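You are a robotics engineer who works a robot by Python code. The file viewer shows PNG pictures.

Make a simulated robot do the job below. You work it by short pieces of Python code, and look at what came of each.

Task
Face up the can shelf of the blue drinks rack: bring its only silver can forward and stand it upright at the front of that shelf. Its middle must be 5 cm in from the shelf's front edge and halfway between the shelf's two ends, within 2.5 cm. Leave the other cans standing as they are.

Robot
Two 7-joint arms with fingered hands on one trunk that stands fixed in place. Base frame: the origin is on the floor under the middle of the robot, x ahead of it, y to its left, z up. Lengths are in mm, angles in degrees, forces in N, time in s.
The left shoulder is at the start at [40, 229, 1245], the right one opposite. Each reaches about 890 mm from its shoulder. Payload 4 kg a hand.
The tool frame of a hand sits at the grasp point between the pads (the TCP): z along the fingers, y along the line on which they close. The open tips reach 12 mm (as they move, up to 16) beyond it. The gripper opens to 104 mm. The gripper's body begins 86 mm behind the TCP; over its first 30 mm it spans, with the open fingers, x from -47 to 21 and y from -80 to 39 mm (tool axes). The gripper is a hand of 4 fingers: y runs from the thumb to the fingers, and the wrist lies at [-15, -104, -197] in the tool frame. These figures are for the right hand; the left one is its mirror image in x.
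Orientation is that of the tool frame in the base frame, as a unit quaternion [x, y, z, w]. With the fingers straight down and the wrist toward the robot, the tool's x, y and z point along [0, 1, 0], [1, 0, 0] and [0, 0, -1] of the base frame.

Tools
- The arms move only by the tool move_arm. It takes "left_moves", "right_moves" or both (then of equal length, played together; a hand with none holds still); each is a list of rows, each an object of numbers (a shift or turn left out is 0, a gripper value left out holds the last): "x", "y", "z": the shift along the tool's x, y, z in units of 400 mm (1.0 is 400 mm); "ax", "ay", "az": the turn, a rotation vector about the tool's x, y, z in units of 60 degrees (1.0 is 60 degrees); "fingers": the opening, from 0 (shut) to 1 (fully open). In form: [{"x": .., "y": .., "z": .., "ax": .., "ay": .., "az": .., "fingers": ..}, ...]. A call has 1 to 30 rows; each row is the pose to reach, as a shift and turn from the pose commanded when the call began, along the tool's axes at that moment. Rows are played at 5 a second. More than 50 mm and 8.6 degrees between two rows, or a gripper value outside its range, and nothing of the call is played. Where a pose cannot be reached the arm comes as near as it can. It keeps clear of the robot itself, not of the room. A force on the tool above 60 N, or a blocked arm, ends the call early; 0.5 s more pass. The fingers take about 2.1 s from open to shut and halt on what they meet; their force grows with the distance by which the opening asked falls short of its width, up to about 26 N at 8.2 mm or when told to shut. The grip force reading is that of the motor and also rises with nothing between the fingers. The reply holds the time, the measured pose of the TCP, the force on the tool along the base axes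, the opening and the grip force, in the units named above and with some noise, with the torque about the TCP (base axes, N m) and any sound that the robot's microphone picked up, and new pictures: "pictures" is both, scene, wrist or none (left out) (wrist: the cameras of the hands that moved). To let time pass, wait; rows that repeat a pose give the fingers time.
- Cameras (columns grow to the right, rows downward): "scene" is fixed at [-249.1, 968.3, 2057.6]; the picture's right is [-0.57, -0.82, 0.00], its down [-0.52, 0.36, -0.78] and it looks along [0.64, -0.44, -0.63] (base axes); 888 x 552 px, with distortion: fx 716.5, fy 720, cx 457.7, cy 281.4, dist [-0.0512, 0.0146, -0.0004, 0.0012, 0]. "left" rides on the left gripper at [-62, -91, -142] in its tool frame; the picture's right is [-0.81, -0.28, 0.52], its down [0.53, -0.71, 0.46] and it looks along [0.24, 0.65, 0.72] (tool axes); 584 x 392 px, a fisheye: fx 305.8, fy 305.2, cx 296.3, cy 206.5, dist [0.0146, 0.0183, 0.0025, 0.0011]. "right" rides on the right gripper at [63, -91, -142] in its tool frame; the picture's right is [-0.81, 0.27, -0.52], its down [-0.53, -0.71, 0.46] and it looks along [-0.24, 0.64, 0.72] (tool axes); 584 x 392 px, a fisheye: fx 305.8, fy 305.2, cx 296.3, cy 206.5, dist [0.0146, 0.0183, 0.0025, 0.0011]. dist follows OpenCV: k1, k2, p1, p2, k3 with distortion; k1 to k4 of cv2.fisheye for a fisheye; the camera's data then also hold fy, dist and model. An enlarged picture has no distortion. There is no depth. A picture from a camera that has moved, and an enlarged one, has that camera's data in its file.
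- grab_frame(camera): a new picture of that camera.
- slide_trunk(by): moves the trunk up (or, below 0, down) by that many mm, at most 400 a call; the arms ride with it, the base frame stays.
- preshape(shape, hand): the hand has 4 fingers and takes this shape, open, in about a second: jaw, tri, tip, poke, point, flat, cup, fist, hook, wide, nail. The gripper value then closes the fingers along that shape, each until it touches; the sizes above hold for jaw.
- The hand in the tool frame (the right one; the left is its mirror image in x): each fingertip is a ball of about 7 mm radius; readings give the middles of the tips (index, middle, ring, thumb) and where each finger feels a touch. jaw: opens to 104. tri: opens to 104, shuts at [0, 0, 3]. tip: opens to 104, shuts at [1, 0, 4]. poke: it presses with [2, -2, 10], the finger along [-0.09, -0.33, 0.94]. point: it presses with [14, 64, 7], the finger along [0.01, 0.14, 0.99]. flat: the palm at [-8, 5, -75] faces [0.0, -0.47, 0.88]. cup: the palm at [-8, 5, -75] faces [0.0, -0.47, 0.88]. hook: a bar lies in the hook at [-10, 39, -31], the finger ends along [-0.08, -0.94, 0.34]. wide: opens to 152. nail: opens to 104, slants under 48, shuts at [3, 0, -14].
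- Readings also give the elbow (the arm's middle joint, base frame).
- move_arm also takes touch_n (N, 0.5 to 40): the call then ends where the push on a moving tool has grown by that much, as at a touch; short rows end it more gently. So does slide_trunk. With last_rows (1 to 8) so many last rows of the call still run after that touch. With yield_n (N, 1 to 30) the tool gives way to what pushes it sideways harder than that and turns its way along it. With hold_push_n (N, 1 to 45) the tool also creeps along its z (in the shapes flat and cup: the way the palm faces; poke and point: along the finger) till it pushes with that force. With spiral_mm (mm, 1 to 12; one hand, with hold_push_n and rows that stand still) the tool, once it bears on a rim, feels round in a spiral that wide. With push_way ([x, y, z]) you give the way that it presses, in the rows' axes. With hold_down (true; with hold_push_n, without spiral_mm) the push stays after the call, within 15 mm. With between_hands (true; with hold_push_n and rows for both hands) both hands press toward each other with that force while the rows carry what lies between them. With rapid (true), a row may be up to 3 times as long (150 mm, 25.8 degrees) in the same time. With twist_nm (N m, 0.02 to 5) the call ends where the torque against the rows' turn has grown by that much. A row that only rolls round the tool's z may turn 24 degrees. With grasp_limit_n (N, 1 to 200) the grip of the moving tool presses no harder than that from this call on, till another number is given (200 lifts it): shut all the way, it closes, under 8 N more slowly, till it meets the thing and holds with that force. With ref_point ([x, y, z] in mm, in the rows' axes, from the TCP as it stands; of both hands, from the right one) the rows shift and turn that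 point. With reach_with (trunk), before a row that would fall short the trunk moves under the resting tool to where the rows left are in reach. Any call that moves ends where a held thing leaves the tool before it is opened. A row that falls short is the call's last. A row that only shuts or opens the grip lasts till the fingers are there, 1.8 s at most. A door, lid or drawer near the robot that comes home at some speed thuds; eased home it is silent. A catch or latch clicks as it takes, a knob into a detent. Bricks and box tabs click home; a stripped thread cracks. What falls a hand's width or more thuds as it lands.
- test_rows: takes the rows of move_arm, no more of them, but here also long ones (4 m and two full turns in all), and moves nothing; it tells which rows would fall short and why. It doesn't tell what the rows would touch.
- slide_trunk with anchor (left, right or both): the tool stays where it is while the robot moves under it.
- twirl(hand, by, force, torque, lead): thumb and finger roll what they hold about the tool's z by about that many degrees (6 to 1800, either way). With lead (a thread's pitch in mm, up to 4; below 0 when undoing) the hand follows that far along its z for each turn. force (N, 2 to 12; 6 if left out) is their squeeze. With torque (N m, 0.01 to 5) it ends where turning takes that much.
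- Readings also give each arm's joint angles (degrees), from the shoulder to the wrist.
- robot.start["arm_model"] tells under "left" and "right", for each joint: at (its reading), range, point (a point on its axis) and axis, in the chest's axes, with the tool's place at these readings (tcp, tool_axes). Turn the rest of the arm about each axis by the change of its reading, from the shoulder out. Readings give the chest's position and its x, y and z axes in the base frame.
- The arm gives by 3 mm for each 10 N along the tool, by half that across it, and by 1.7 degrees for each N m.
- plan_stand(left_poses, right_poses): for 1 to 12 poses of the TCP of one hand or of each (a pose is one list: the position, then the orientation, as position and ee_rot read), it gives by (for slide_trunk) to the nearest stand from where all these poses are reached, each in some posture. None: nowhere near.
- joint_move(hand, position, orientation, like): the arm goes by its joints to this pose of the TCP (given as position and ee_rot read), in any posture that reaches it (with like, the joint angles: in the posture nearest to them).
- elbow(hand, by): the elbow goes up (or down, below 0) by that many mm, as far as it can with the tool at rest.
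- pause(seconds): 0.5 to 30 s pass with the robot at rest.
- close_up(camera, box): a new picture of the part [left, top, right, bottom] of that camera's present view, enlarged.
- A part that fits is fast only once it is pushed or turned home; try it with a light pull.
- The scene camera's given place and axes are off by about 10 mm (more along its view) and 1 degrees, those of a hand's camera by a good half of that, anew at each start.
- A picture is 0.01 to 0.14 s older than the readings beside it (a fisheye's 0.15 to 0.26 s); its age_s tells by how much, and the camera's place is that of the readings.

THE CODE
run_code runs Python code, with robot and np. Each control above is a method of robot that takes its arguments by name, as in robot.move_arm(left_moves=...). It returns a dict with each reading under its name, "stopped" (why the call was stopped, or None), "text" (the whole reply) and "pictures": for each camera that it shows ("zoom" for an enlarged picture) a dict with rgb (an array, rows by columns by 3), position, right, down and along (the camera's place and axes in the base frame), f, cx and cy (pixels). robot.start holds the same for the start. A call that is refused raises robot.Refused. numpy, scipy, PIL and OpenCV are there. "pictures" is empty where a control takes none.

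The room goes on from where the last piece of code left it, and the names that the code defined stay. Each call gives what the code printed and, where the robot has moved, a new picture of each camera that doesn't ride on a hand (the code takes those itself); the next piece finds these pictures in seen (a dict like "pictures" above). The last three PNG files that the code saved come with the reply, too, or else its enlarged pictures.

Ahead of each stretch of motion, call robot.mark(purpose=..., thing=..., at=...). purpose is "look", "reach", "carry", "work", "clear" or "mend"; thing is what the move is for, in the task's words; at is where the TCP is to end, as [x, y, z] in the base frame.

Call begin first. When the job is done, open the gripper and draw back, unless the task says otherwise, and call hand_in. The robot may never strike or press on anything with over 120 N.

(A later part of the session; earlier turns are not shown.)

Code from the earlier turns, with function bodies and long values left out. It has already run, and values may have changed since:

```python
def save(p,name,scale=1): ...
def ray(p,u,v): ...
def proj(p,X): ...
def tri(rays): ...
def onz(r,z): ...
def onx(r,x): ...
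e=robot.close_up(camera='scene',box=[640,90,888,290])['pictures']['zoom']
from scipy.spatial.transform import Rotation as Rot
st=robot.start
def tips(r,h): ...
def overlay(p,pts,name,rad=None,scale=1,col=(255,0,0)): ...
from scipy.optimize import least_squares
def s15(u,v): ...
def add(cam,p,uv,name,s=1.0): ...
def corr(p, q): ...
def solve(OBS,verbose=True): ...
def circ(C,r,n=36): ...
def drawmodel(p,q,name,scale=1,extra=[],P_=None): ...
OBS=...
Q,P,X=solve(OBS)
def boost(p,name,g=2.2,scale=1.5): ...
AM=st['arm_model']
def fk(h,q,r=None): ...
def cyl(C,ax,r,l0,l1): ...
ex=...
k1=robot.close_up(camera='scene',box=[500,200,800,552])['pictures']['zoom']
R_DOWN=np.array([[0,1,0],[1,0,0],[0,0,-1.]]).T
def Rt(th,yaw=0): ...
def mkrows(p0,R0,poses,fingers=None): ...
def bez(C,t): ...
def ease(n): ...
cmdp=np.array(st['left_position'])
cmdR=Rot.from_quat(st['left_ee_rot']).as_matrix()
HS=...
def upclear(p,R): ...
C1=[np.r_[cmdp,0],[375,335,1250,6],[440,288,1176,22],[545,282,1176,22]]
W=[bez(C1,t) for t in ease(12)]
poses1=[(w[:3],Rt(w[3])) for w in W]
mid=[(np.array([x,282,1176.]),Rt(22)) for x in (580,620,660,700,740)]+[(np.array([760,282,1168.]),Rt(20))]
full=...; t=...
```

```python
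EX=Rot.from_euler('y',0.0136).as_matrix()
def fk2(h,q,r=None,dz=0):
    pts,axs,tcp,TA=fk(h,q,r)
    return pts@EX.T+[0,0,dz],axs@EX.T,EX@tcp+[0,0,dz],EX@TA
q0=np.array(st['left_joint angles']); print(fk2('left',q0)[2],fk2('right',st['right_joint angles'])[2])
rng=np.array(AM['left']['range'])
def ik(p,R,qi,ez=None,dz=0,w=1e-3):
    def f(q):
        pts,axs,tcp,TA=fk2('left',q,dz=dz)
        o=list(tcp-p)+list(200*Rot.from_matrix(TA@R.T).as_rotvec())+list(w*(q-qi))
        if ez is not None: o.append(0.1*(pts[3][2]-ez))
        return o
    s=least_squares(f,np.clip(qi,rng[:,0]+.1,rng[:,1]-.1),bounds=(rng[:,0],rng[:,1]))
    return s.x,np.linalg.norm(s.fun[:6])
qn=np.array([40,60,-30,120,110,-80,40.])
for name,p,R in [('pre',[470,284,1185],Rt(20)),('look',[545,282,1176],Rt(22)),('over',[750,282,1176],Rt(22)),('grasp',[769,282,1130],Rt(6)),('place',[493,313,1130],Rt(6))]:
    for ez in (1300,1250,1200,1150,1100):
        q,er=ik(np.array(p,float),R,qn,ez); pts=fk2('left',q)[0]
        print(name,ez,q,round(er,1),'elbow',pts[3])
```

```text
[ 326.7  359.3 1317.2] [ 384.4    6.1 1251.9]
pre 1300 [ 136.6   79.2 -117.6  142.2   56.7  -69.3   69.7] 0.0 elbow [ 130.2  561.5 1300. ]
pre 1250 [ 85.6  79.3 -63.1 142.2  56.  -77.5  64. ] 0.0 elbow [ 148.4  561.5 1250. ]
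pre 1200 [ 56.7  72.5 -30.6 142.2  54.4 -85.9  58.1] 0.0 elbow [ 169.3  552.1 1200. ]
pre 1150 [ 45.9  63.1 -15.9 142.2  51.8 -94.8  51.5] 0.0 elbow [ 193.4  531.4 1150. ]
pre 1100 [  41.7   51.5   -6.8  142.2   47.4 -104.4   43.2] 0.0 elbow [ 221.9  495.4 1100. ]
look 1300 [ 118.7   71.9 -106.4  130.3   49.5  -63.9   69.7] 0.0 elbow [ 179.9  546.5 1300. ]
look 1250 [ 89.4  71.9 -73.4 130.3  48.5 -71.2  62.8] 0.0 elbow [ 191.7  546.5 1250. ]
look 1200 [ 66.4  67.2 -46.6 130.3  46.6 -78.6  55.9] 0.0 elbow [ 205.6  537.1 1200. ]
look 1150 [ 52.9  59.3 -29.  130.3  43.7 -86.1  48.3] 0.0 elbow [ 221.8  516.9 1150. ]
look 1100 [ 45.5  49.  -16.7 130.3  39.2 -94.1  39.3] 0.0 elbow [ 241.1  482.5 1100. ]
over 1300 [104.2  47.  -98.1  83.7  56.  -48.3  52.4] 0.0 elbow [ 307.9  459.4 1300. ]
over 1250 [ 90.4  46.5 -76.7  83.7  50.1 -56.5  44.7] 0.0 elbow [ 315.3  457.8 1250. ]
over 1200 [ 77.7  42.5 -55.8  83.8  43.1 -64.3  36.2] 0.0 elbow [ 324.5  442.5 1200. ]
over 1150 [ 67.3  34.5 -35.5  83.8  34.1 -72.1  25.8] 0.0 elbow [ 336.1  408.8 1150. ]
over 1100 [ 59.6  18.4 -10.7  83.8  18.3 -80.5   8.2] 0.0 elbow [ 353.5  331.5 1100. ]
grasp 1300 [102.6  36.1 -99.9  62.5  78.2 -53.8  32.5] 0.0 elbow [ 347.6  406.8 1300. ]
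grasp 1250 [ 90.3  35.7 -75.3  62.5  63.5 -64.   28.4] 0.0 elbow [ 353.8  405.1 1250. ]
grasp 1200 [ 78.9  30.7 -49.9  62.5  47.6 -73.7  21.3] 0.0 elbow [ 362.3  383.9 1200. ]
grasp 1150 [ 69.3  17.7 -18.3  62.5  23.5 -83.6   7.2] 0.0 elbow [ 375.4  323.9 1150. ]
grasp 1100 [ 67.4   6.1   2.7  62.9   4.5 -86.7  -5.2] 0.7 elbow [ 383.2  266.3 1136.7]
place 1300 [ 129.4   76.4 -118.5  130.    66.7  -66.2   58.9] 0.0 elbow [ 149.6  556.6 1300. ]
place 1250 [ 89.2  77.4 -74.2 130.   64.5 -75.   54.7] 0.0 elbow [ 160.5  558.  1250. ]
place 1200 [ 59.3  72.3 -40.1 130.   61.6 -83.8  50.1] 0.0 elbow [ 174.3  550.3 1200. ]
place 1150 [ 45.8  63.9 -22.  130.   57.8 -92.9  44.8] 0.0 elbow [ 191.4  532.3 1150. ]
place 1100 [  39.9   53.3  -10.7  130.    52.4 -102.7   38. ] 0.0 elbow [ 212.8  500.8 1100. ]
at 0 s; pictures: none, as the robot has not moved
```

```python
for pp,th in (([500,283,1180],22),([540,283,1178],22)):
  for ez in (1200,1150):
    q1,er=ik(np.array(pp,float),Rt(th),qn,ez); print(pp,ez,q1)
    for t in np.linspace(0,1,11):
        pts,axs,tcp,TA=fk2('left',q0+(q1-q0)*t)
        ft=tcp+TA@np.array([11,60,4])
        print('  ',round(t,1),'tcp',tcp,'tip',ft,'wrist',pts[5],'elbow',pts[3],'clear',round(upclear(tcp,TA)),'z',np.round(TA[:,2]*100))
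```

```text
[500, 283, 1180] 1200 [ 60.3  71.3 -38.1 138.4  49.3 -81.8  58.1]
   0.0 tcp [ 326.7  359.3 1317.2] tip [ 386.7  370.2 1313.3] wrist [ 222.2  373.6 1514.5] elbow [  29.1  558.2 1343.8] clear 65 z [   0.    0. -100.]
   0.1 tcp [ 346.1  370.5 1299.2] tip [ 405.7  384.  1296.8] wrist [ 235.4  382.6 1493.2] elbow [  37.8  564.1 1324.3] clear 62 z [   3.   -1. -100.]
   0.2 tcp [ 365.5  377.7 1280.9] tip [ 424.6  393.1 1280.2] wrist [ 248.8  387.7 1471.5] elbow [  48.3  568.4 1305.5] clear 60 z [   6.   -1. -100.]
   0.3 tcp [ 384.7  380.7 1262.9] tip [ 443.4  397.5 1263.9] wrist [ 262.2  388.6 1449.9] elbow [  60.4  571.2 1287.4] clear 65 z [   9.   -2. -100.]
   0.4 tcp [ 403.7  379.2 1245.7] tip [ 462.2  396.8 1248.5] wrist [ 275.3  385.6 1428.8] elbow [  74.1  572.5 1270.5] clear 73 z [ 12.  -2. -99.]
   0.5 tcp [ 422.4  373.4 1229.8] tip [ 480.6  391.2 1234.6] wrist [ 287.8  378.7 1408.3] elbow [  89.3  572.2 1254.7] clear 76 z [ 15.  -1. -99.]
   0.6 tcp [ 440.5  363.2 1215.5] tip [ 498.6  380.7 1222.6] wrist [ 299.3  368.2 1388.9] elbow [ 105.7  570.4 1240.4] clear 82 z [ 19.  -1. -98.]
   0.7 tcp [ 457.7  348.8 1203.2] tip [ 515.7  365.5 1212.8] wrist [ 309.6  354.4 1370.7] elbow [ 123.1  567.1 1227.7] clear 84 z [ 23.  -0. -97.]
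   0.8 tcp [ 473.6  330.5 1193.1] tip [ 531.5  345.8 1205.6] wrist [ 318.2  337.8 1353.8] elbow [ 141.3  562.3 1216.6] clear 88 z [ 28.   0. -96.]
   0.9 tcp [ 487.9  308.4 1185.4] tip [ 545.5  321.8 1200.9] wrist [ 324.8  318.8 1338.1] elbow [ 160.2  556.  1207.4] clear 94 z [ 32.   0. -95.]
   1.0 tcp [ 500.  283. 1180.] tip [ 557.1  294.  1198.8] wrist [ 329.3  298.  1323.8] elbow [ 179.5  548.4 1200. ] clear 101 z [ 37.  -0. -93.]
[500, 283, 1180] 1150 [ 47.6  62.6 -21.5 138.4  46.9 -89.8  50.9]
   0.0 tcp [ 326.7  359.3 1317.2] tip [ 386.7  370.2 1313.3] wrist [ 222.2  373.6 1514.5] elbow [  29.1  558.2 1343.8] clear 65 z [   0.    0. -100.]
   0.1 tcp [ 346.1  370.4 1298.6] tip [ 405.8  383.  1296.2] wrist [ 235.9  382.7 1492.8] elbow [  41.7  565.  1321. ] clear 62 z [   3.   -0. -100.]
   0.2 tcp [ 365.4  377.3 1279.7] tip [ 424.9  391.2 1279. ] wrist [ 249.7  387.6 1470.9] elbow [  55.6  569.7 1298.5] clear 61 z [   6.   -0. -100.]
   0.3 tcp [ 384.6  380.  1261.2] tip [ 443.9  394.8 1262.2] wrist [ 263.3  388.6 1448.9] elbow [  70.8  572.2 1276.5] clear 66 z [   8.   -0. -100.]
   0.4 tcp [ 403.6  378.4 1243.6] tip [ 462.7  393.6 1246.4] wrist [ 276.4  385.6 1427.4] elbow [  87.   572.4 1255.1] clear 74 z [ 11.   0. -99.]
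   0.5 tcp [ 422.2  372.4 1227.3] tip [ 481.1  387.8 1232.2] wrist [ 288.8  378.8 1406.8] elbow [ 104.2  570.5 1234.6] clear 77 z [ 15.   1. -99.]
   0.6 tcp [ 440.2  362.3 1212.8] tip [ 499.   377.3 1220. ] wrist [ 300.2  368.4 1387.2] elbow [ 122.2  566.4 1215.1] clear 83 z [ 19.   1. -98.]
   0.7 tcp [ 457.3  348.  1200.6] tip [ 515.9  362.5 1210.3] wrist [ 310.2  354.8 1368.9] elbow [ 140.9  560.1 1196.7] clear 85 z [ 23.   1. -97.]
   0.8 tcp [ 473.3  329.8 1190.8] tip [ 531.6  343.4 1203.3] wrist [ 318.6  338.2 1352.2] elbow [ 160.1  551.7 1179.7] clear 89 z [ 27.   1. -96.]
   0.9 tcp [ 487.6  308.1 1183.9] tip [ 545.4  320.5 1199.4] wrist [ 325.1  319.1 1337.1] elbow [ 179.5  541.3 1164.1] clear 95 z [ 32.   1. -95.]
   1.0 tcp [ 500.  283. 1180.] tip [ 557.1  294.  1198.8] wrist [ 329.3  298.  1323.8] elbow [ 199.   528.8 1150. ] clear 101 z [ 37.  -0. -93.]
[540, 283, 1178] 1200 [ 65.7  67.7 -45.4 131.1  47.2 -79.1  55.8]
   0.0 tcp [ 326.7  359.3 1317.2] tip [ 386.7  370.2 1313.3] wrist [ 222.2  373.6 1514.5] elbow [  29.1  558.2 1343.8] clear 65 z [   0.    0. -100.]
   0.1 tcp [ 349.3  372.9 1300.6] tip [ 408.8  386.6 1298.4] wrist [ 237.5  387.3 1493.8] elbow [  38.6  564.6 1322.1] clear 59 z [   4.   -2. -100.]
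   0.2 tcp [ 372.1  382.2 1283. ] tip [ 431.1  398.  1282.4] wrist [ 253.7  396.1 1472.2] elbow [  50.3  569.2 1301.4] clear 55 z [   7.   -4. -100.]
   0.3 tcp [ 395.1  386.7 1265. ] tip [ 453.7  404.  1266.1] wrist [ 270.5  399.8 1450.3] elbow [  64.3  571.8 1281.8] clear 59 z [ 10.  -5. -99.]
   0.4 tcp [ 418.1  386.2 1247.5] tip [ 476.4  404.5 1250.2] wrist [ 287.6  398.5 1428.7] elbow [  80.3  572.6 1263.8] clear 63 z [ 13.  -5. -99.]
   0.5 tcp [ 441.   380.7 1230.9] tip [ 499.   399.3 1235.6] wrist [ 304.5  392.1 1407.8] elbow [  98.1  571.4 1247.5] clear 66 z [ 16.  -5. -98.]
   0.6 tcp [ 463.4  370.1 1215.9] tip [ 521.3  388.5 1222.8] wrist [ 320.8  380.9 1387.9] elbow [ 117.3  568.4 1233.3] clear 66 z [ 20.  -5. -98.]
   0.7 tcp [ 485.   354.8 1202.9] tip [ 542.9  372.2 1212.2] wrist [ 335.9  365.4 1369.3] elbow [ 137.7  563.5 1221.3] clear 67 z [ 24.  -4. -97.]
   0.8 tcp [ 505.3  334.9 1192.2] tip [ 563.1  350.8 1204.3] wrist [ 349.4  345.9 1352.1] elbow [ 158.9  556.9 1211.7] clear 73 z [ 28.  -3. -96.]
   0.9 tcp [ 523.8  310.8 1183.9] tip [ 581.4  324.6 1199.2] wrist [ 360.6  323.2 1336.3] elbow [ 180.7  548.5 1204.5] clear 75 z [ 32.  -1. -95.]
   1.0 tcp [ 540.  283. 1178.] tip [ 597.1  294.  1196.8] wrist [ 369.3  298.  1321.8] elbow [ 202.6  538.5 1200. ] clear 81 z [ 37.  -0. -93.]
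[540, 283, 1178] 1150 [ 52.4  59.7 -27.9 131.1  44.2 -86.7  48.3]
   0.0 tcp [ 326.7  359.3 1317.2] tip [ 386.7  370.2 1313.3] wrist [ 222.2  373.6 1514.5] elbow [  29.1  558.2 1343.8] clear 65 z [   0.    0. -100.]
   0.1 tcp [ 349.3  372.9 1300.3] tip [ 409.1  385.7 1298.2] wrist [ 237.8  387.  1493.7] elbow [  42.3  565.4 1319.2] clear 59 z [   3.   -1. -100.]
   0.2 tcp [ 372.2  382.1 1282.4] tip [ 431.6  396.3 1282. ] wrist [ 254.2  395.7 1472. ] elbow [  57.3  570.2 1295.2] clear 55 z [   7.   -2. -100.]
   0.3 tcp [ 395.1  386.6 1264.2] tip [ 454.3  401.9 1265.5] wrist [ 271.1  399.5 1449.9] elbow [  73.9  572.4 1271.9] clear 59 z [ 10.  -3. -99.]
   0.4 tcp [ 418.1  386.3 1246.3] tip [ 477.   402.2 1249.5] wrist [ 288.2  398.3 1428. ] elbow [  92.   572.1 1249.7] clear 63 z [ 13.  -3. -99.]
   0.5 tcp [ 440.8  381.  1229.4] tip [ 499.5  397.1 1234.5] wrist [ 305.   392.3 1406.8] elbow [ 111.5  569.2 1228.7] clear 66 z [ 16.  -3. -99.]
   0.6 tcp [ 463.1  370.7 1214.1] tip [ 521.7  386.7 1221.4] wrist [ 321.2  381.5 1386.6] elbow [ 132.   563.8 1209.3] clear 66 z [ 20.  -2. -98.]
   0.7 tcp [ 484.7  355.5 1200.9] tip [ 543.   370.9 1210.6] wrist [ 336.2  366.3 1367.8] elbow [ 153.3  555.9 1191.5] clear 68 z [ 23.  -2. -97.]
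   0.8 tcp [ 505.   335.7 1190.3] tip [ 563.1  350.  1202.7] wrist [ 349.5  347.  1350.7] elbow [ 175.2  545.6 1175.7] clear 74 z [ 28.  -1. -96.]
   0.9 tcp [ 523.6  311.4 1182.6] tip [ 581.3  324.2 1198. ] wrist [ 360.7  324.  1335.3] elbow [ 197.4  533.  1161.8] clear 76 z [ 32.  -0. -95.]
   1.0 tcp [ 540.  283. 1178.] tip [ 597.1  294.  1196.8] wrist [ 369.3  298.  1321.8] elbow [ 219.5  518.2 1150. ] clear 81 z [ 37.  -0. -93.]
at 0 s; pictures: none, as the robot has not moved
```

```python
p1=np.array([505,283,1182.]); R1=Rt(22)
q1,er=ik(p1,R1,qn,1170)
robot.mark(purpose='reach',thing='silver can',at=[769,282,1130])
r=robot.joint_move(hand='left',position=[float(v) for v in p1],orientation=[float(v) for v in Rot.from_matrix(R1).as_quat()],like=[float(v) for v in q1])
print(r['text']); r1=r
cmdp,cmdR=p1,R1
L1=robot.grab_frame(camera='left')['pictures']['left']
drawmodel(L1,Q['l'],'l1.png',2)
```

```text
time: 3.2
left_position: [504.0, 282.7, 1181.8]
left_ee_rot: [0.695, 0.693, 0.137, 0.133]
left_force: [-0.8, -0.2, -0.4]
left_wrist_torque: [-0.01, 0.02, 0.01]
left_opening: 103.7
left_grasp_force: 0.0
left_shape: jaw
left_fingertips: [[-6.3, 58.6, 3.0], [11.4, 59.5, 4.4], [28.2, 60.6, -0.2], [0.4, -59.0, 2.6]]
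left_joint angles: [52.5, 65.6, -27.8, 137.6, 47.8, -86.7, 53.3]
left_elbow: [179.2, 538.0, 1174.4]
right_position: [385.2, 6.6, 1251.4]
right_ee_rot: [0.707, 0.707, -0.002, 0.0]
right_force: [-0.6, -0.4, 0.5]
right_wrist_torque: [-0.01, 0.01, 0.01]
right_opening: 103.5
right_grasp_force: 0.1
right_shape: jaw
right_fingertips: [[6.4, 58.5, 2.9], [-11.0, 59.1, 4.3], [-28.0, 58.9, 0.2], [0.3, -58.5, 1.6]]
right_joint angles: [133.7, 20.9, -90.6, 122.1, -84.5, 88.5, -79.0]
right_elbow: [282.7, -323.9, 1475.5]
trunk travel left (down, up): [-450.0, 57.0]
chest position: [15.8, -0.3, 1246.5]
chest axes: [[0.9999, 0.0, -0.0135], [0.0, 1.0, 0.0001], [0.0135, -0.0001, 0.9999]]
at 3 s; pictures: scene, l1.png
```

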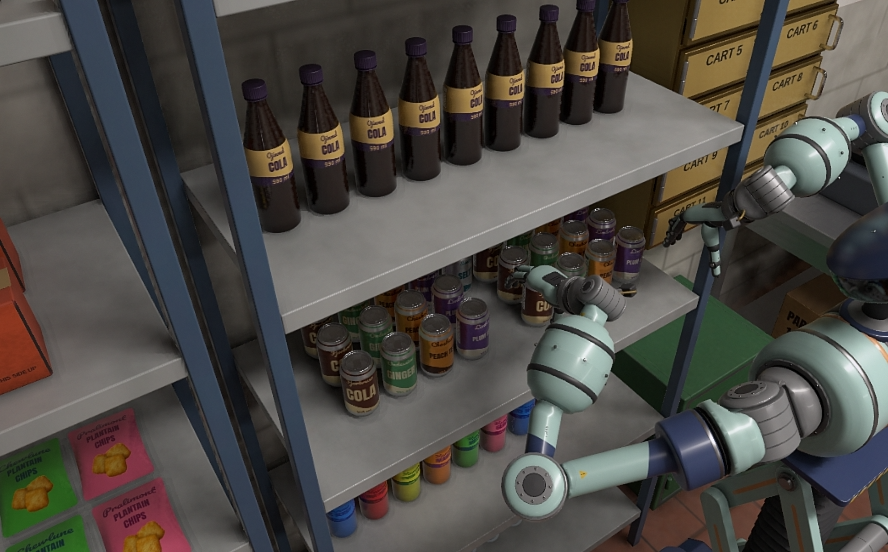

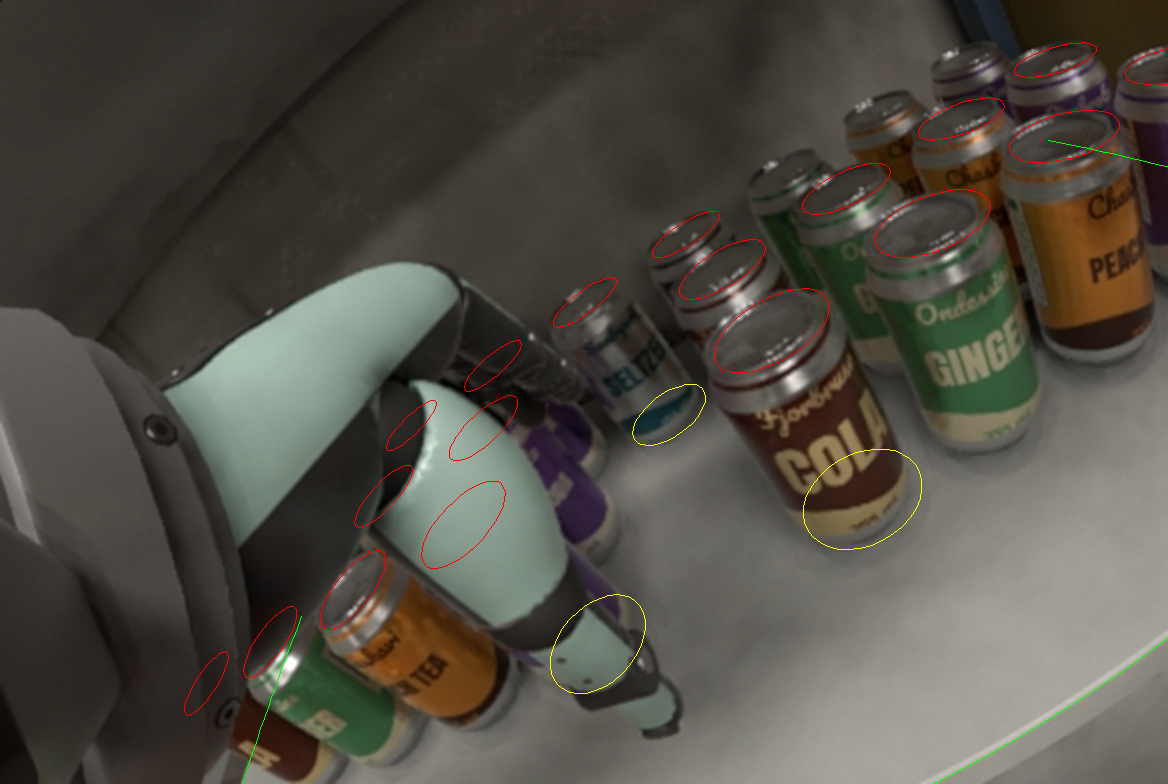

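```python
m1=robot.close_up(camera='left',box=[260,90,470,290])['pictures']['zoom']; drawmodel(m1,Q['l'],'m1.png',1.5)
m2=robot.close_up(camera='left',box=[390,0,584,240])['pictures']['zoom']; drawmodel(m2,Q['l'],'m2.png',1.5)
m3=robot.close_up(camera='left',box=[420,270,584,392])['pictures']['zoom']; drawmodel(m3,Q['l'],'m3.png',1.5)
```

```text
at 3 s; pictures: m1.png, m2.png, m3.png
```

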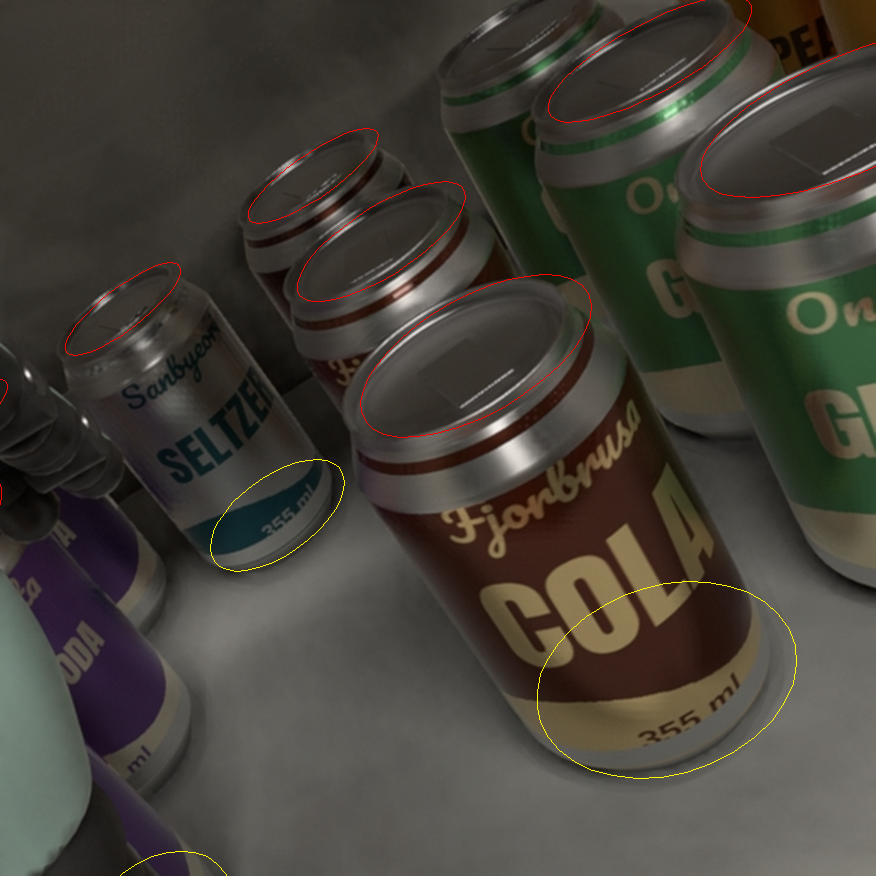

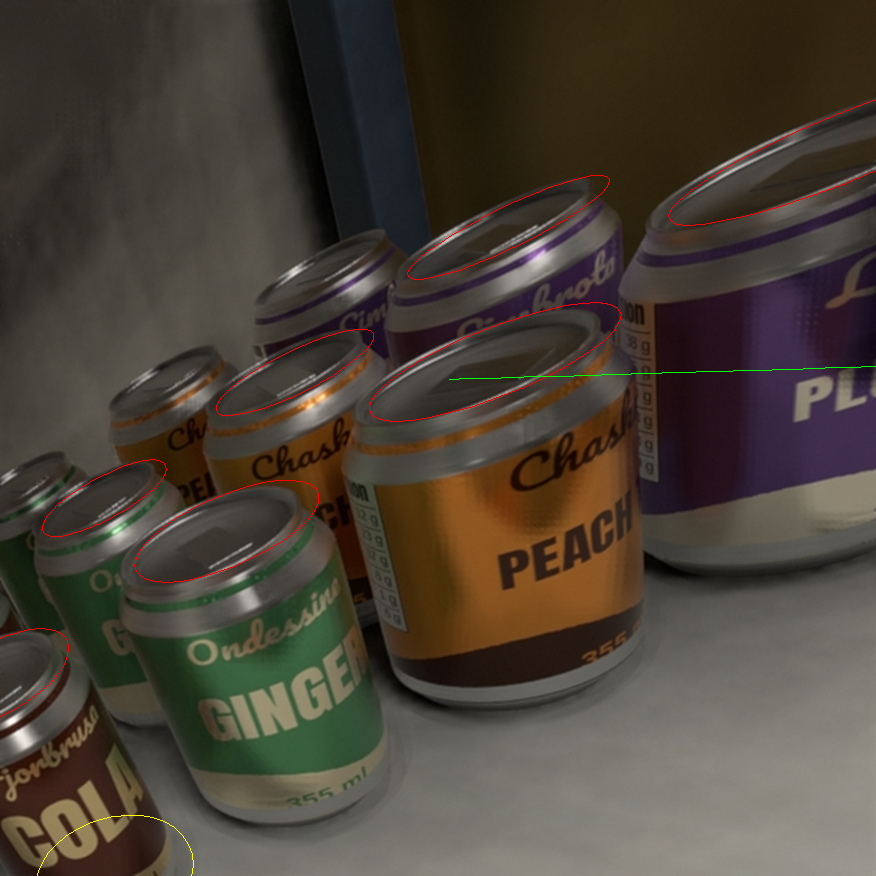

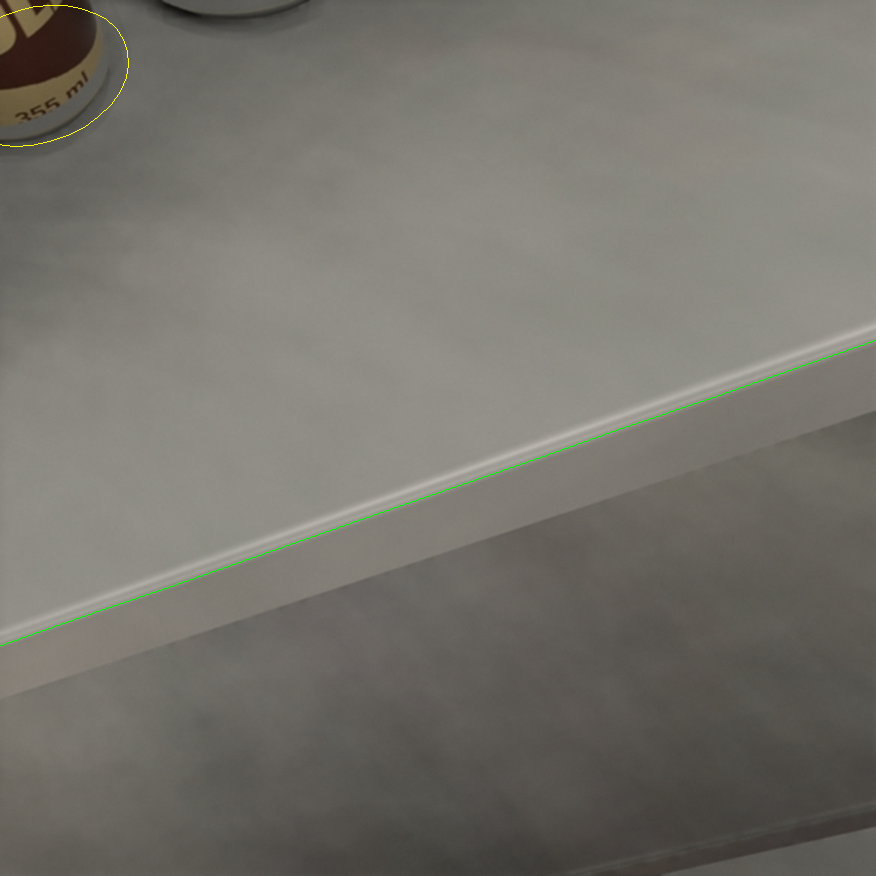

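```python
for k,uv in dict(silver=(117,309),colaRb=(305,179),colaRm=(369,244),colaRf=(459,357),gingRm=(633,62)).items(): add('l',m1,s15(*uv),'can:'+k,0.6)
for k,uv in dict(gingRf=(213,533),peachRf=(480,364),peachRm=(286,373),plumRm=(496,229)).items(): add('l',m2,s15(*uv),'can:'+k,0.8)
add('l',m3,s15(0,638),'edge',0.7); add('l',m3,s15(875,331),'edge',0.7)
Q,P,X=solve(OBS)
drawmodel(m1,Q['l'],'m1.png',1.5)
S=P['can:silver']
gx,gy=S[0],S[1]-4
path=[(np.array([x,gy,1182-6*min(1,(x-505)/100)]),Rt(22)) for x in 505+(gx-22-505)*np.array([.05,.15,.28,.42,.56,.70,.82,.92,1.0])]
path+=[(np.array([gx-11,gy,1172.]),Rt(20)),(np.array([gx-4,gy,1162.]),Rt(16)),(np.array([gx-1,gy,1149.]),Rt(11.5)),(np.array([gx,gy,1137.]),Rt(7.5)),(np.array([gx,gy,1130.]),Rt(6))]
t=robot.test_rows(left_moves=mkrows(cmdp,cmdR,path)); print(t['text'])
FT=np.array(r1['left_fingertips'])
for p,R in path: print(p,'index',p+R@FT[0],'thumb',p+R@FT[3],'clear',round(upclear(p,R)))
```

```text
{'s': array([-0.81, -6.66, -8.88, -0.13, -0.6 , -0.02]), 'l': array([-2.5 , -1.31, -7.11,  0.21,  0.14, -0.81]), 'r': array([ 1.45,  5.14,  4.58, -0.14, -0.14,  0.3 ])}
zt,zs,xf,yaw,yl,yr,zu,th [1161.75 1042.3   441.37    0.    775.93 -140.35 1456.72   31.46] [0.87 2.09 1.25 0.11 1.83 2.41 1.37 1.18]
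can:colaLf [ 585.2  619.5 1161.7]
can:colaRb [ 766.1  203.6 1161.7]
can:colaRf [ 588.1  203.4 1161.7]
can:colaRm [ 675.9  201.7 1161.7]
can:gingLf [ 588.5  536.1 1161.7]
can:gingRf [ 590.2  116.9 1161.7]
can:gingRm [ 677.2  117.6 1161.7]
can:peachLb [ 767.4  453.3 1161.7]
can:peachLf [ 590.4  453.5 1161.7]
can:peachLm [ 677.7  455.3 1161.7]
can:peachRf [ 589.7   32.5 1161.7]
can:peachRm [ 674.6   32.8 1161.7]
can:plumLb [ 768.4  370.1 1161.7]
can:plumLf [ 588.2  370.1 1161.7]
can:plumLm [ 676.4  367.5 1161.7]
can:plumRf [ 586.6  -53.3 1161.7]
can:plumRm [ 675.9  -50.9 1161.7]
can:silver [ 766.8  287.8 1161.7]
[('s', 'can:colaRf', 3.3), ('r', 'can:gingRm', 1.7), ('s', 'can:gingRm', 2.1), ('l', 'can:peachRm', 1.8), ('r', 'can:peachRm', 4.4), ('s', 'can:peachRm', 2.8), ('s', 'can:plumLm', 1.8), ('r', 'can:plumLb', 3.1), ('l', 'can:colaRf', 1.7), ('s', 'FL', 1.8), ('s', 'edge', 1.6), ('s', 'R0', 1.6), ('s', 'R3', 2.7), ('s', 'L2', 2.3), ('s', 'L1', 1.9), ('l', 'L3', 1.7), ('r', 'R0', 1.6), ('r', 'R1', 1.9), ('r', 'R3', 3.2), ('l', 'R0', 2.4), ('l', 'can:gingRf', 2.4), ('l', 'can:gingRm', 2.5)]
every row is in reach
left fingertips at the last pose, as now bent (base frame): [[825.0, 278.0, 1133.0], [826.0, 295.0, 1132.0], [827.0, 312.0, 1136.0], [708.0, 284.0, 1122.0]]
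[ 517.   283.8 1181.3] index [ 572.4  277.5 1200.5] thumb [ 463.3  284.2 1156.8] clear 93
[ 541.   283.8 1179.8] index [ 596.4  277.5 1199. ] thumb [ 487.2  284.2 1155.3] clear 79
[ 572.2  283.8 1178. ] index [ 627.6  277.5 1197.1] thumb [ 518.4  284.2 1153.5] clear 65
[ 605.7  283.8 1176. ] index [ 661.2  277.5 1195.2] thumb [ 552.   284.2 1151.5] clear 59
[ 639.3  283.8 1176. ] index [ 694.8  277.5 1195.2] thumb [ 585.6  284.2 1151.5] clear 59
[ 672.9  283.8 1176. ] index [ 728.3  277.5 1195.2] thumb [ 619.2  284.2 1151.5] clear 59
[ 701.7  283.8 1176. ] index [ 757.1  277.5 1195.2] thumb [ 647.9  284.2 1151.5] clear 59
[ 725.7  283.8 1176. ] index [ 781.1  277.5 1195.2] thumb [ 671.9  284.2 1151.5] clear 59
[ 744.8  283.8 1176. ] index [ 800.3  277.5 1195.2] thumb [ 691.1  284.2 1151.5] clear 59
[ 755.8  283.8 1172. ] index [ 811.9  277.5 1189.2] thumb [ 701.3  284.2 1149.4] clear 57
[ 762.8  283.8 1162. ] index [ 820.   277.5 1175.3] thumb [ 706.8  284.2 1143.2] clear 56
[ 765.8  283.8 1149. ] index [ 823.9  277.5 1157.7] thumb [ 708.5  284.2 1134.7] clear 57
[ 766.8  283.8 1137. ] index [ 825.3  277.5 1141.7] thumb [ 708.7  284.2 1126.7] clear 60
[ 766.8  283.8 1130. ] index [ 825.4  277.5 1133.1] thumb [ 708.4  284.2 1121.2] clear 64
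at 3 s; pictures: scene, m1.png
```

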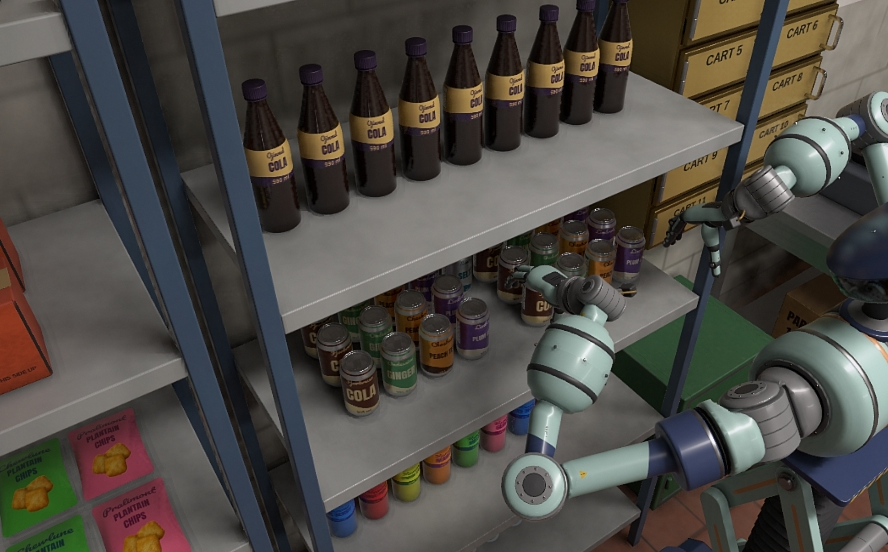

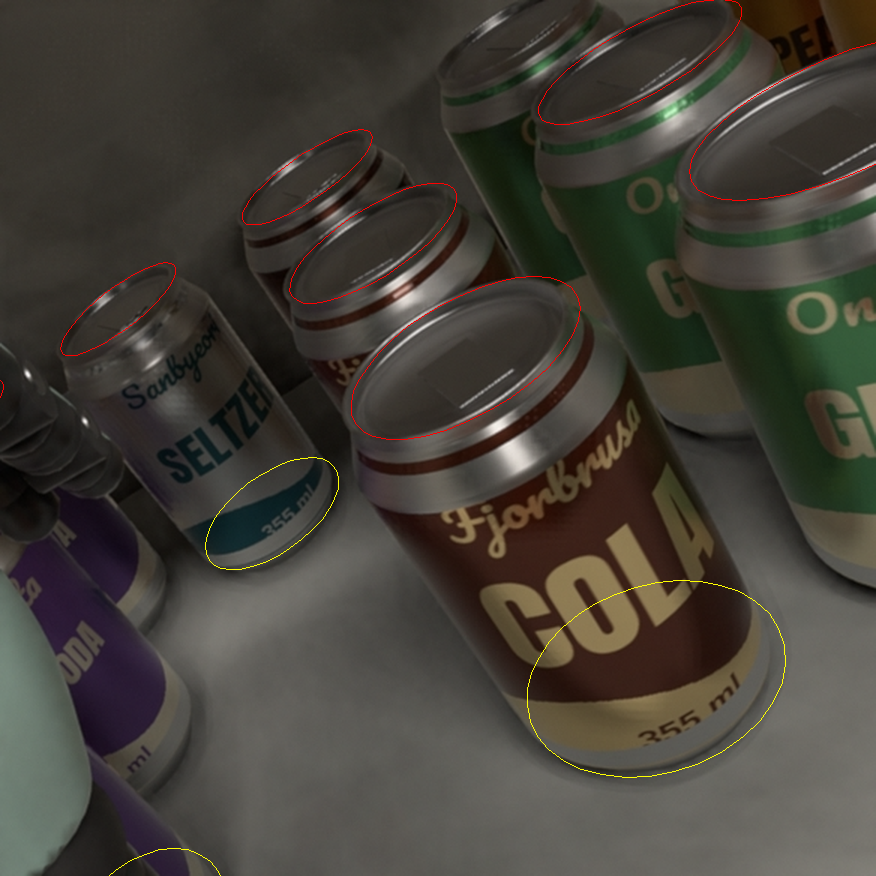

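```python
robot.mark(purpose='reach',thing='silver can',at=[float(gx),float(gy),1130.])
path=[(np.array([x,gy,1182-6*min(1,(x-505)/100)]),Rt(22)) for x in (513,532,559,590,622,654,684,711,733)]
path+=[(np.array([750,gy,1174.]),Rt(20.5)),(np.array([760,gy,1166.]),Rt(17.5)),(np.array([765,gy,1154.]),Rt(13.5)),(np.array([gx,gy,1142.]),Rt(9.5)),(np.array([gx,gy,1133.]),Rt(7)),(np.array([gx,gy,1130.]),Rt(6))]
r=robot.move_arm(left_moves=mkrows(cmdp,cmdR,path),pictures='wrist'); print(r['text']); r2=r
cmdp,cmdR=path[-1]
L2=robot.grab_frame(camera='left')['pictures']['left']
drawmodel(L2,Q['l'],'l2.png',2)
n1=robot.close_up(camera='left',box=[200,100,440,390])['pictures']['zoom']; drawmodel(n1,Q['l'],'n1.png',1.5)
```

```text
time: 7.1
left_position: [766.3, 283.5, 1130.5]
left_ee_rot: [0.707, 0.705, 0.038, 0.038]
left_force: [-0.2, -0.3, -0.1]
left_wrist_torque: [-0.01, 0.0, 0.0]
left_opening: 97.3
left_grasp_force: 0.0
left_shape: jaw
left_fingertips: [[-6.3, 58.6, 3.0], [11.4, 59.5, 4.4], [28.2, 60.6, -0.2], [0.1, -58.5, 1.1]]
left_joint angles: [76.1, 29.2, -43.5, 63.5, 43.4, -76.1, 19.1]
left_elbow: [348.8, 376.6, 1192.5]
right_position: [385.0, 6.8, 1251.5]
right_ee_rot: [0.707, 0.707, -0.002, 0.0]
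right_force: [-0.5, 0.4, 0.6]
right_wrist_torque: [0.02, 0.0, -0.01]
right_opening: 103.5
right_grasp_force: 0.1
right_shape: jaw
right_fingertips: [[6.4, 58.5, 2.9], [-11.0, 59.1, 4.3], [-28.0, 58.9, 0.2], [0.3, -58.5, 1.6]]
right_joint angles: [133.8, 20.9, -90.5, 122.0, -84.3, 88.6, -79.1]
right_elbow: [280.4, -321.6, 1478.3]
left joints allow a turn about the tool's z of: [40.0, -70.0]
trunk travel left (down, up): [-450.0, 57.0]
chest position: [17.6, -0.4, 1246.0]
chest axes: [[0.9999, 0.0, -0.0137], [0.0, 1.0, 0.0], [0.0137, 0.0, 0.9999]]
at 9 s; pictures: scene, l2.png, n1.png
```

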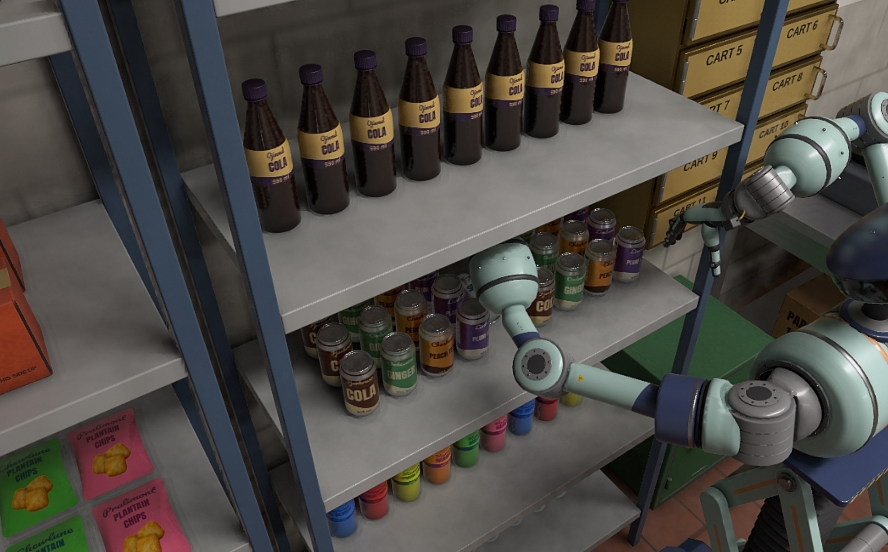

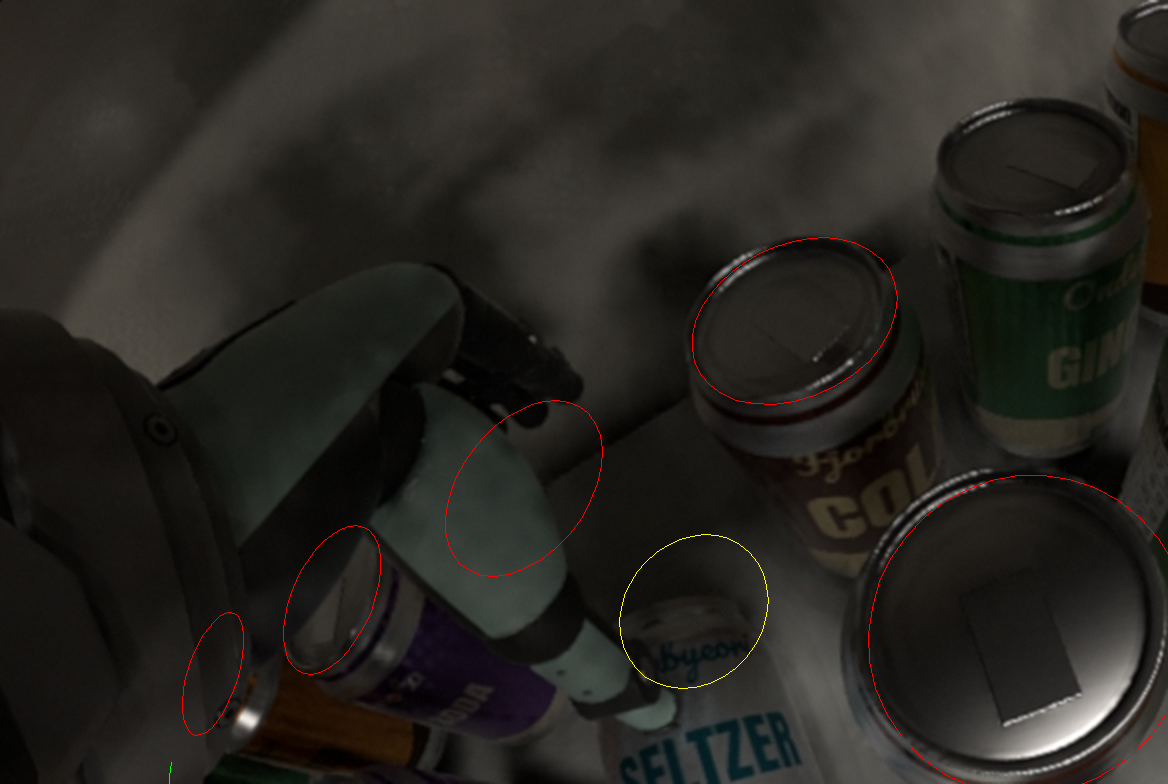

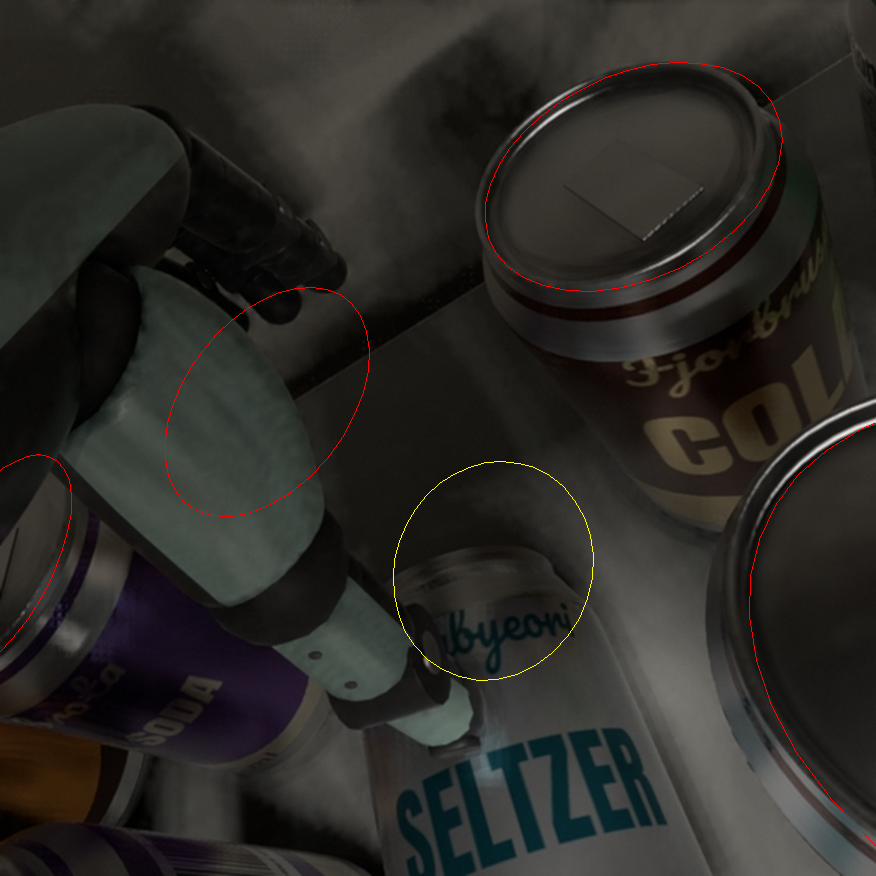

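```python
def gam(p,g=0.55):
    o=dict(p); o['rgb']=(255*(p['rgb']/255.)**g).astype('uint8'); return o
drawmodel(gam(r2['pictures']['left']),Q['l'],'a1.png',2)
L3=robot.grab_frame(camera='left'); print(L3['text']); L3=L3['pictures']['left']
drawmodel(gam(L3),Q['l'],'a2.png',2)
s3=robot.close_up(camera='scene',box=[400,220,600,360])['pictures']['zoom']; drawmodel(gam(s3,0.7),Q['s'],'a3.png',1.3)
```

```text
taken
at 12 s; pictures: a1.png, a2.png, a3.png
```

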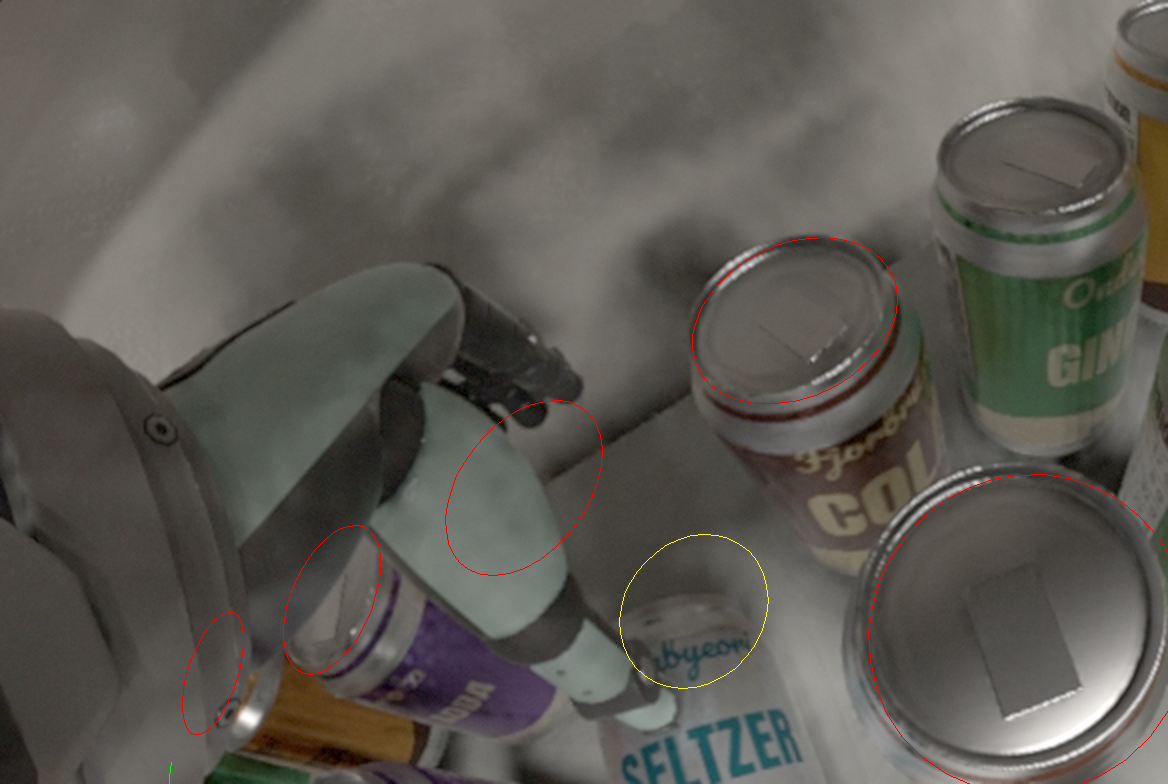

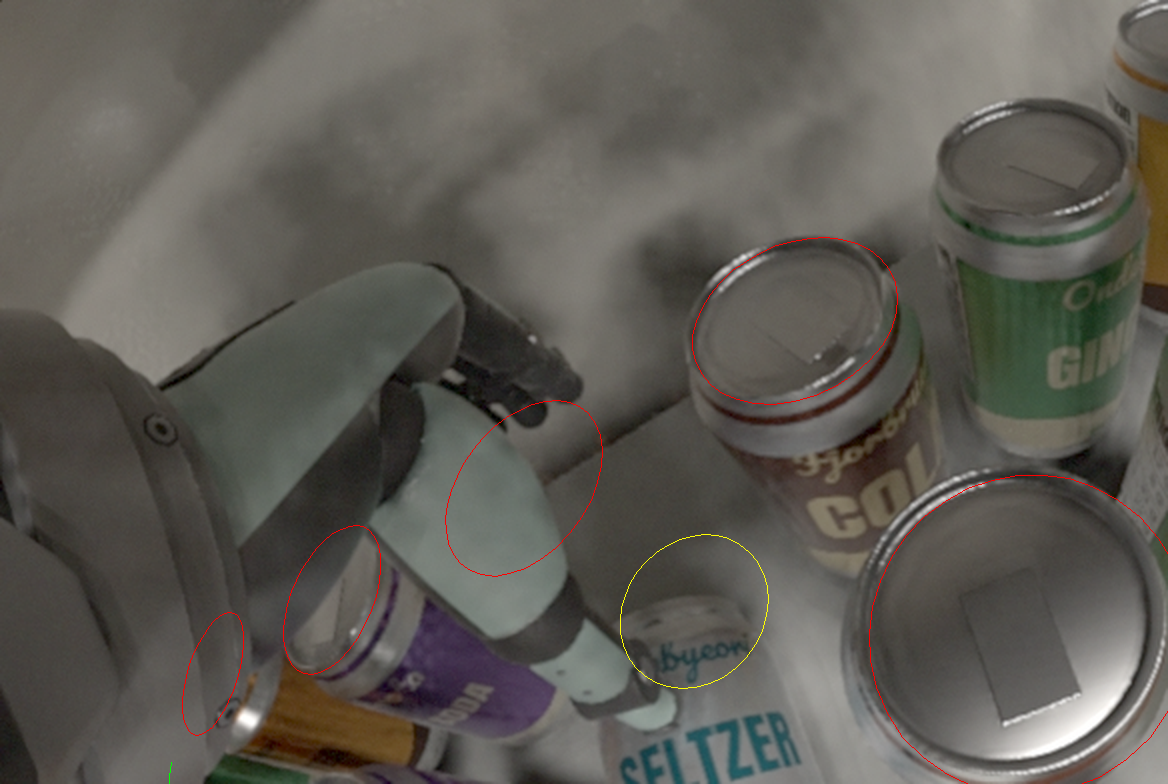

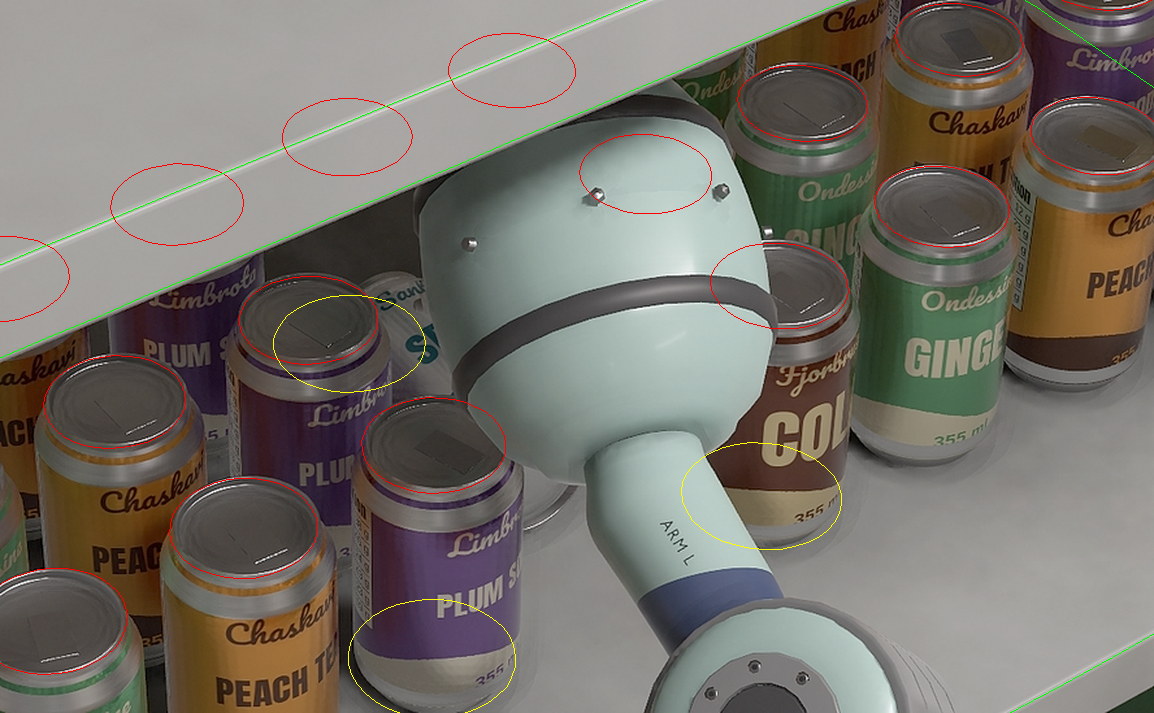

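```python
def cancircs(C,ax):
    ax=np.array(ax,float); ax/=np.linalg.norm(ax); C=np.array(C,float)
    o=cyl(C,ax,27,60,60)[:1]+cyl(C,ax,33,46,-53)+cyl(C,ax,25,-60,-60)[:1]
    return o
n2=robot.close_up(camera='left',box=[250,250,480,392])['pictures']['zoom']
n3=robot.close_up(camera='right',box=[60,0,240,110])['pictures']['zoom']
n4=robot.close_up(camera='scene',box=[440,255,530,325])['pictures']['zoom']
P2={k:v for k,v in P.items() if k!='can:silver'}
lc=corr(n2,Q['l'])
ex=cancircs([705,287,1075.3],[1,0,0])
drawmodel(gam(n2),Q['l'],'b1.png',1.5,ex,P2);drawmodel(gam(n3,.7),Q['r'],'b2.png',1.5,ex,P2);drawmodel(gam(n4,.7),Q['s'],'b3.png',1,ex,P2)
```

```text
at 15 s; pictures: b1.png, b2.png, b3.png
```

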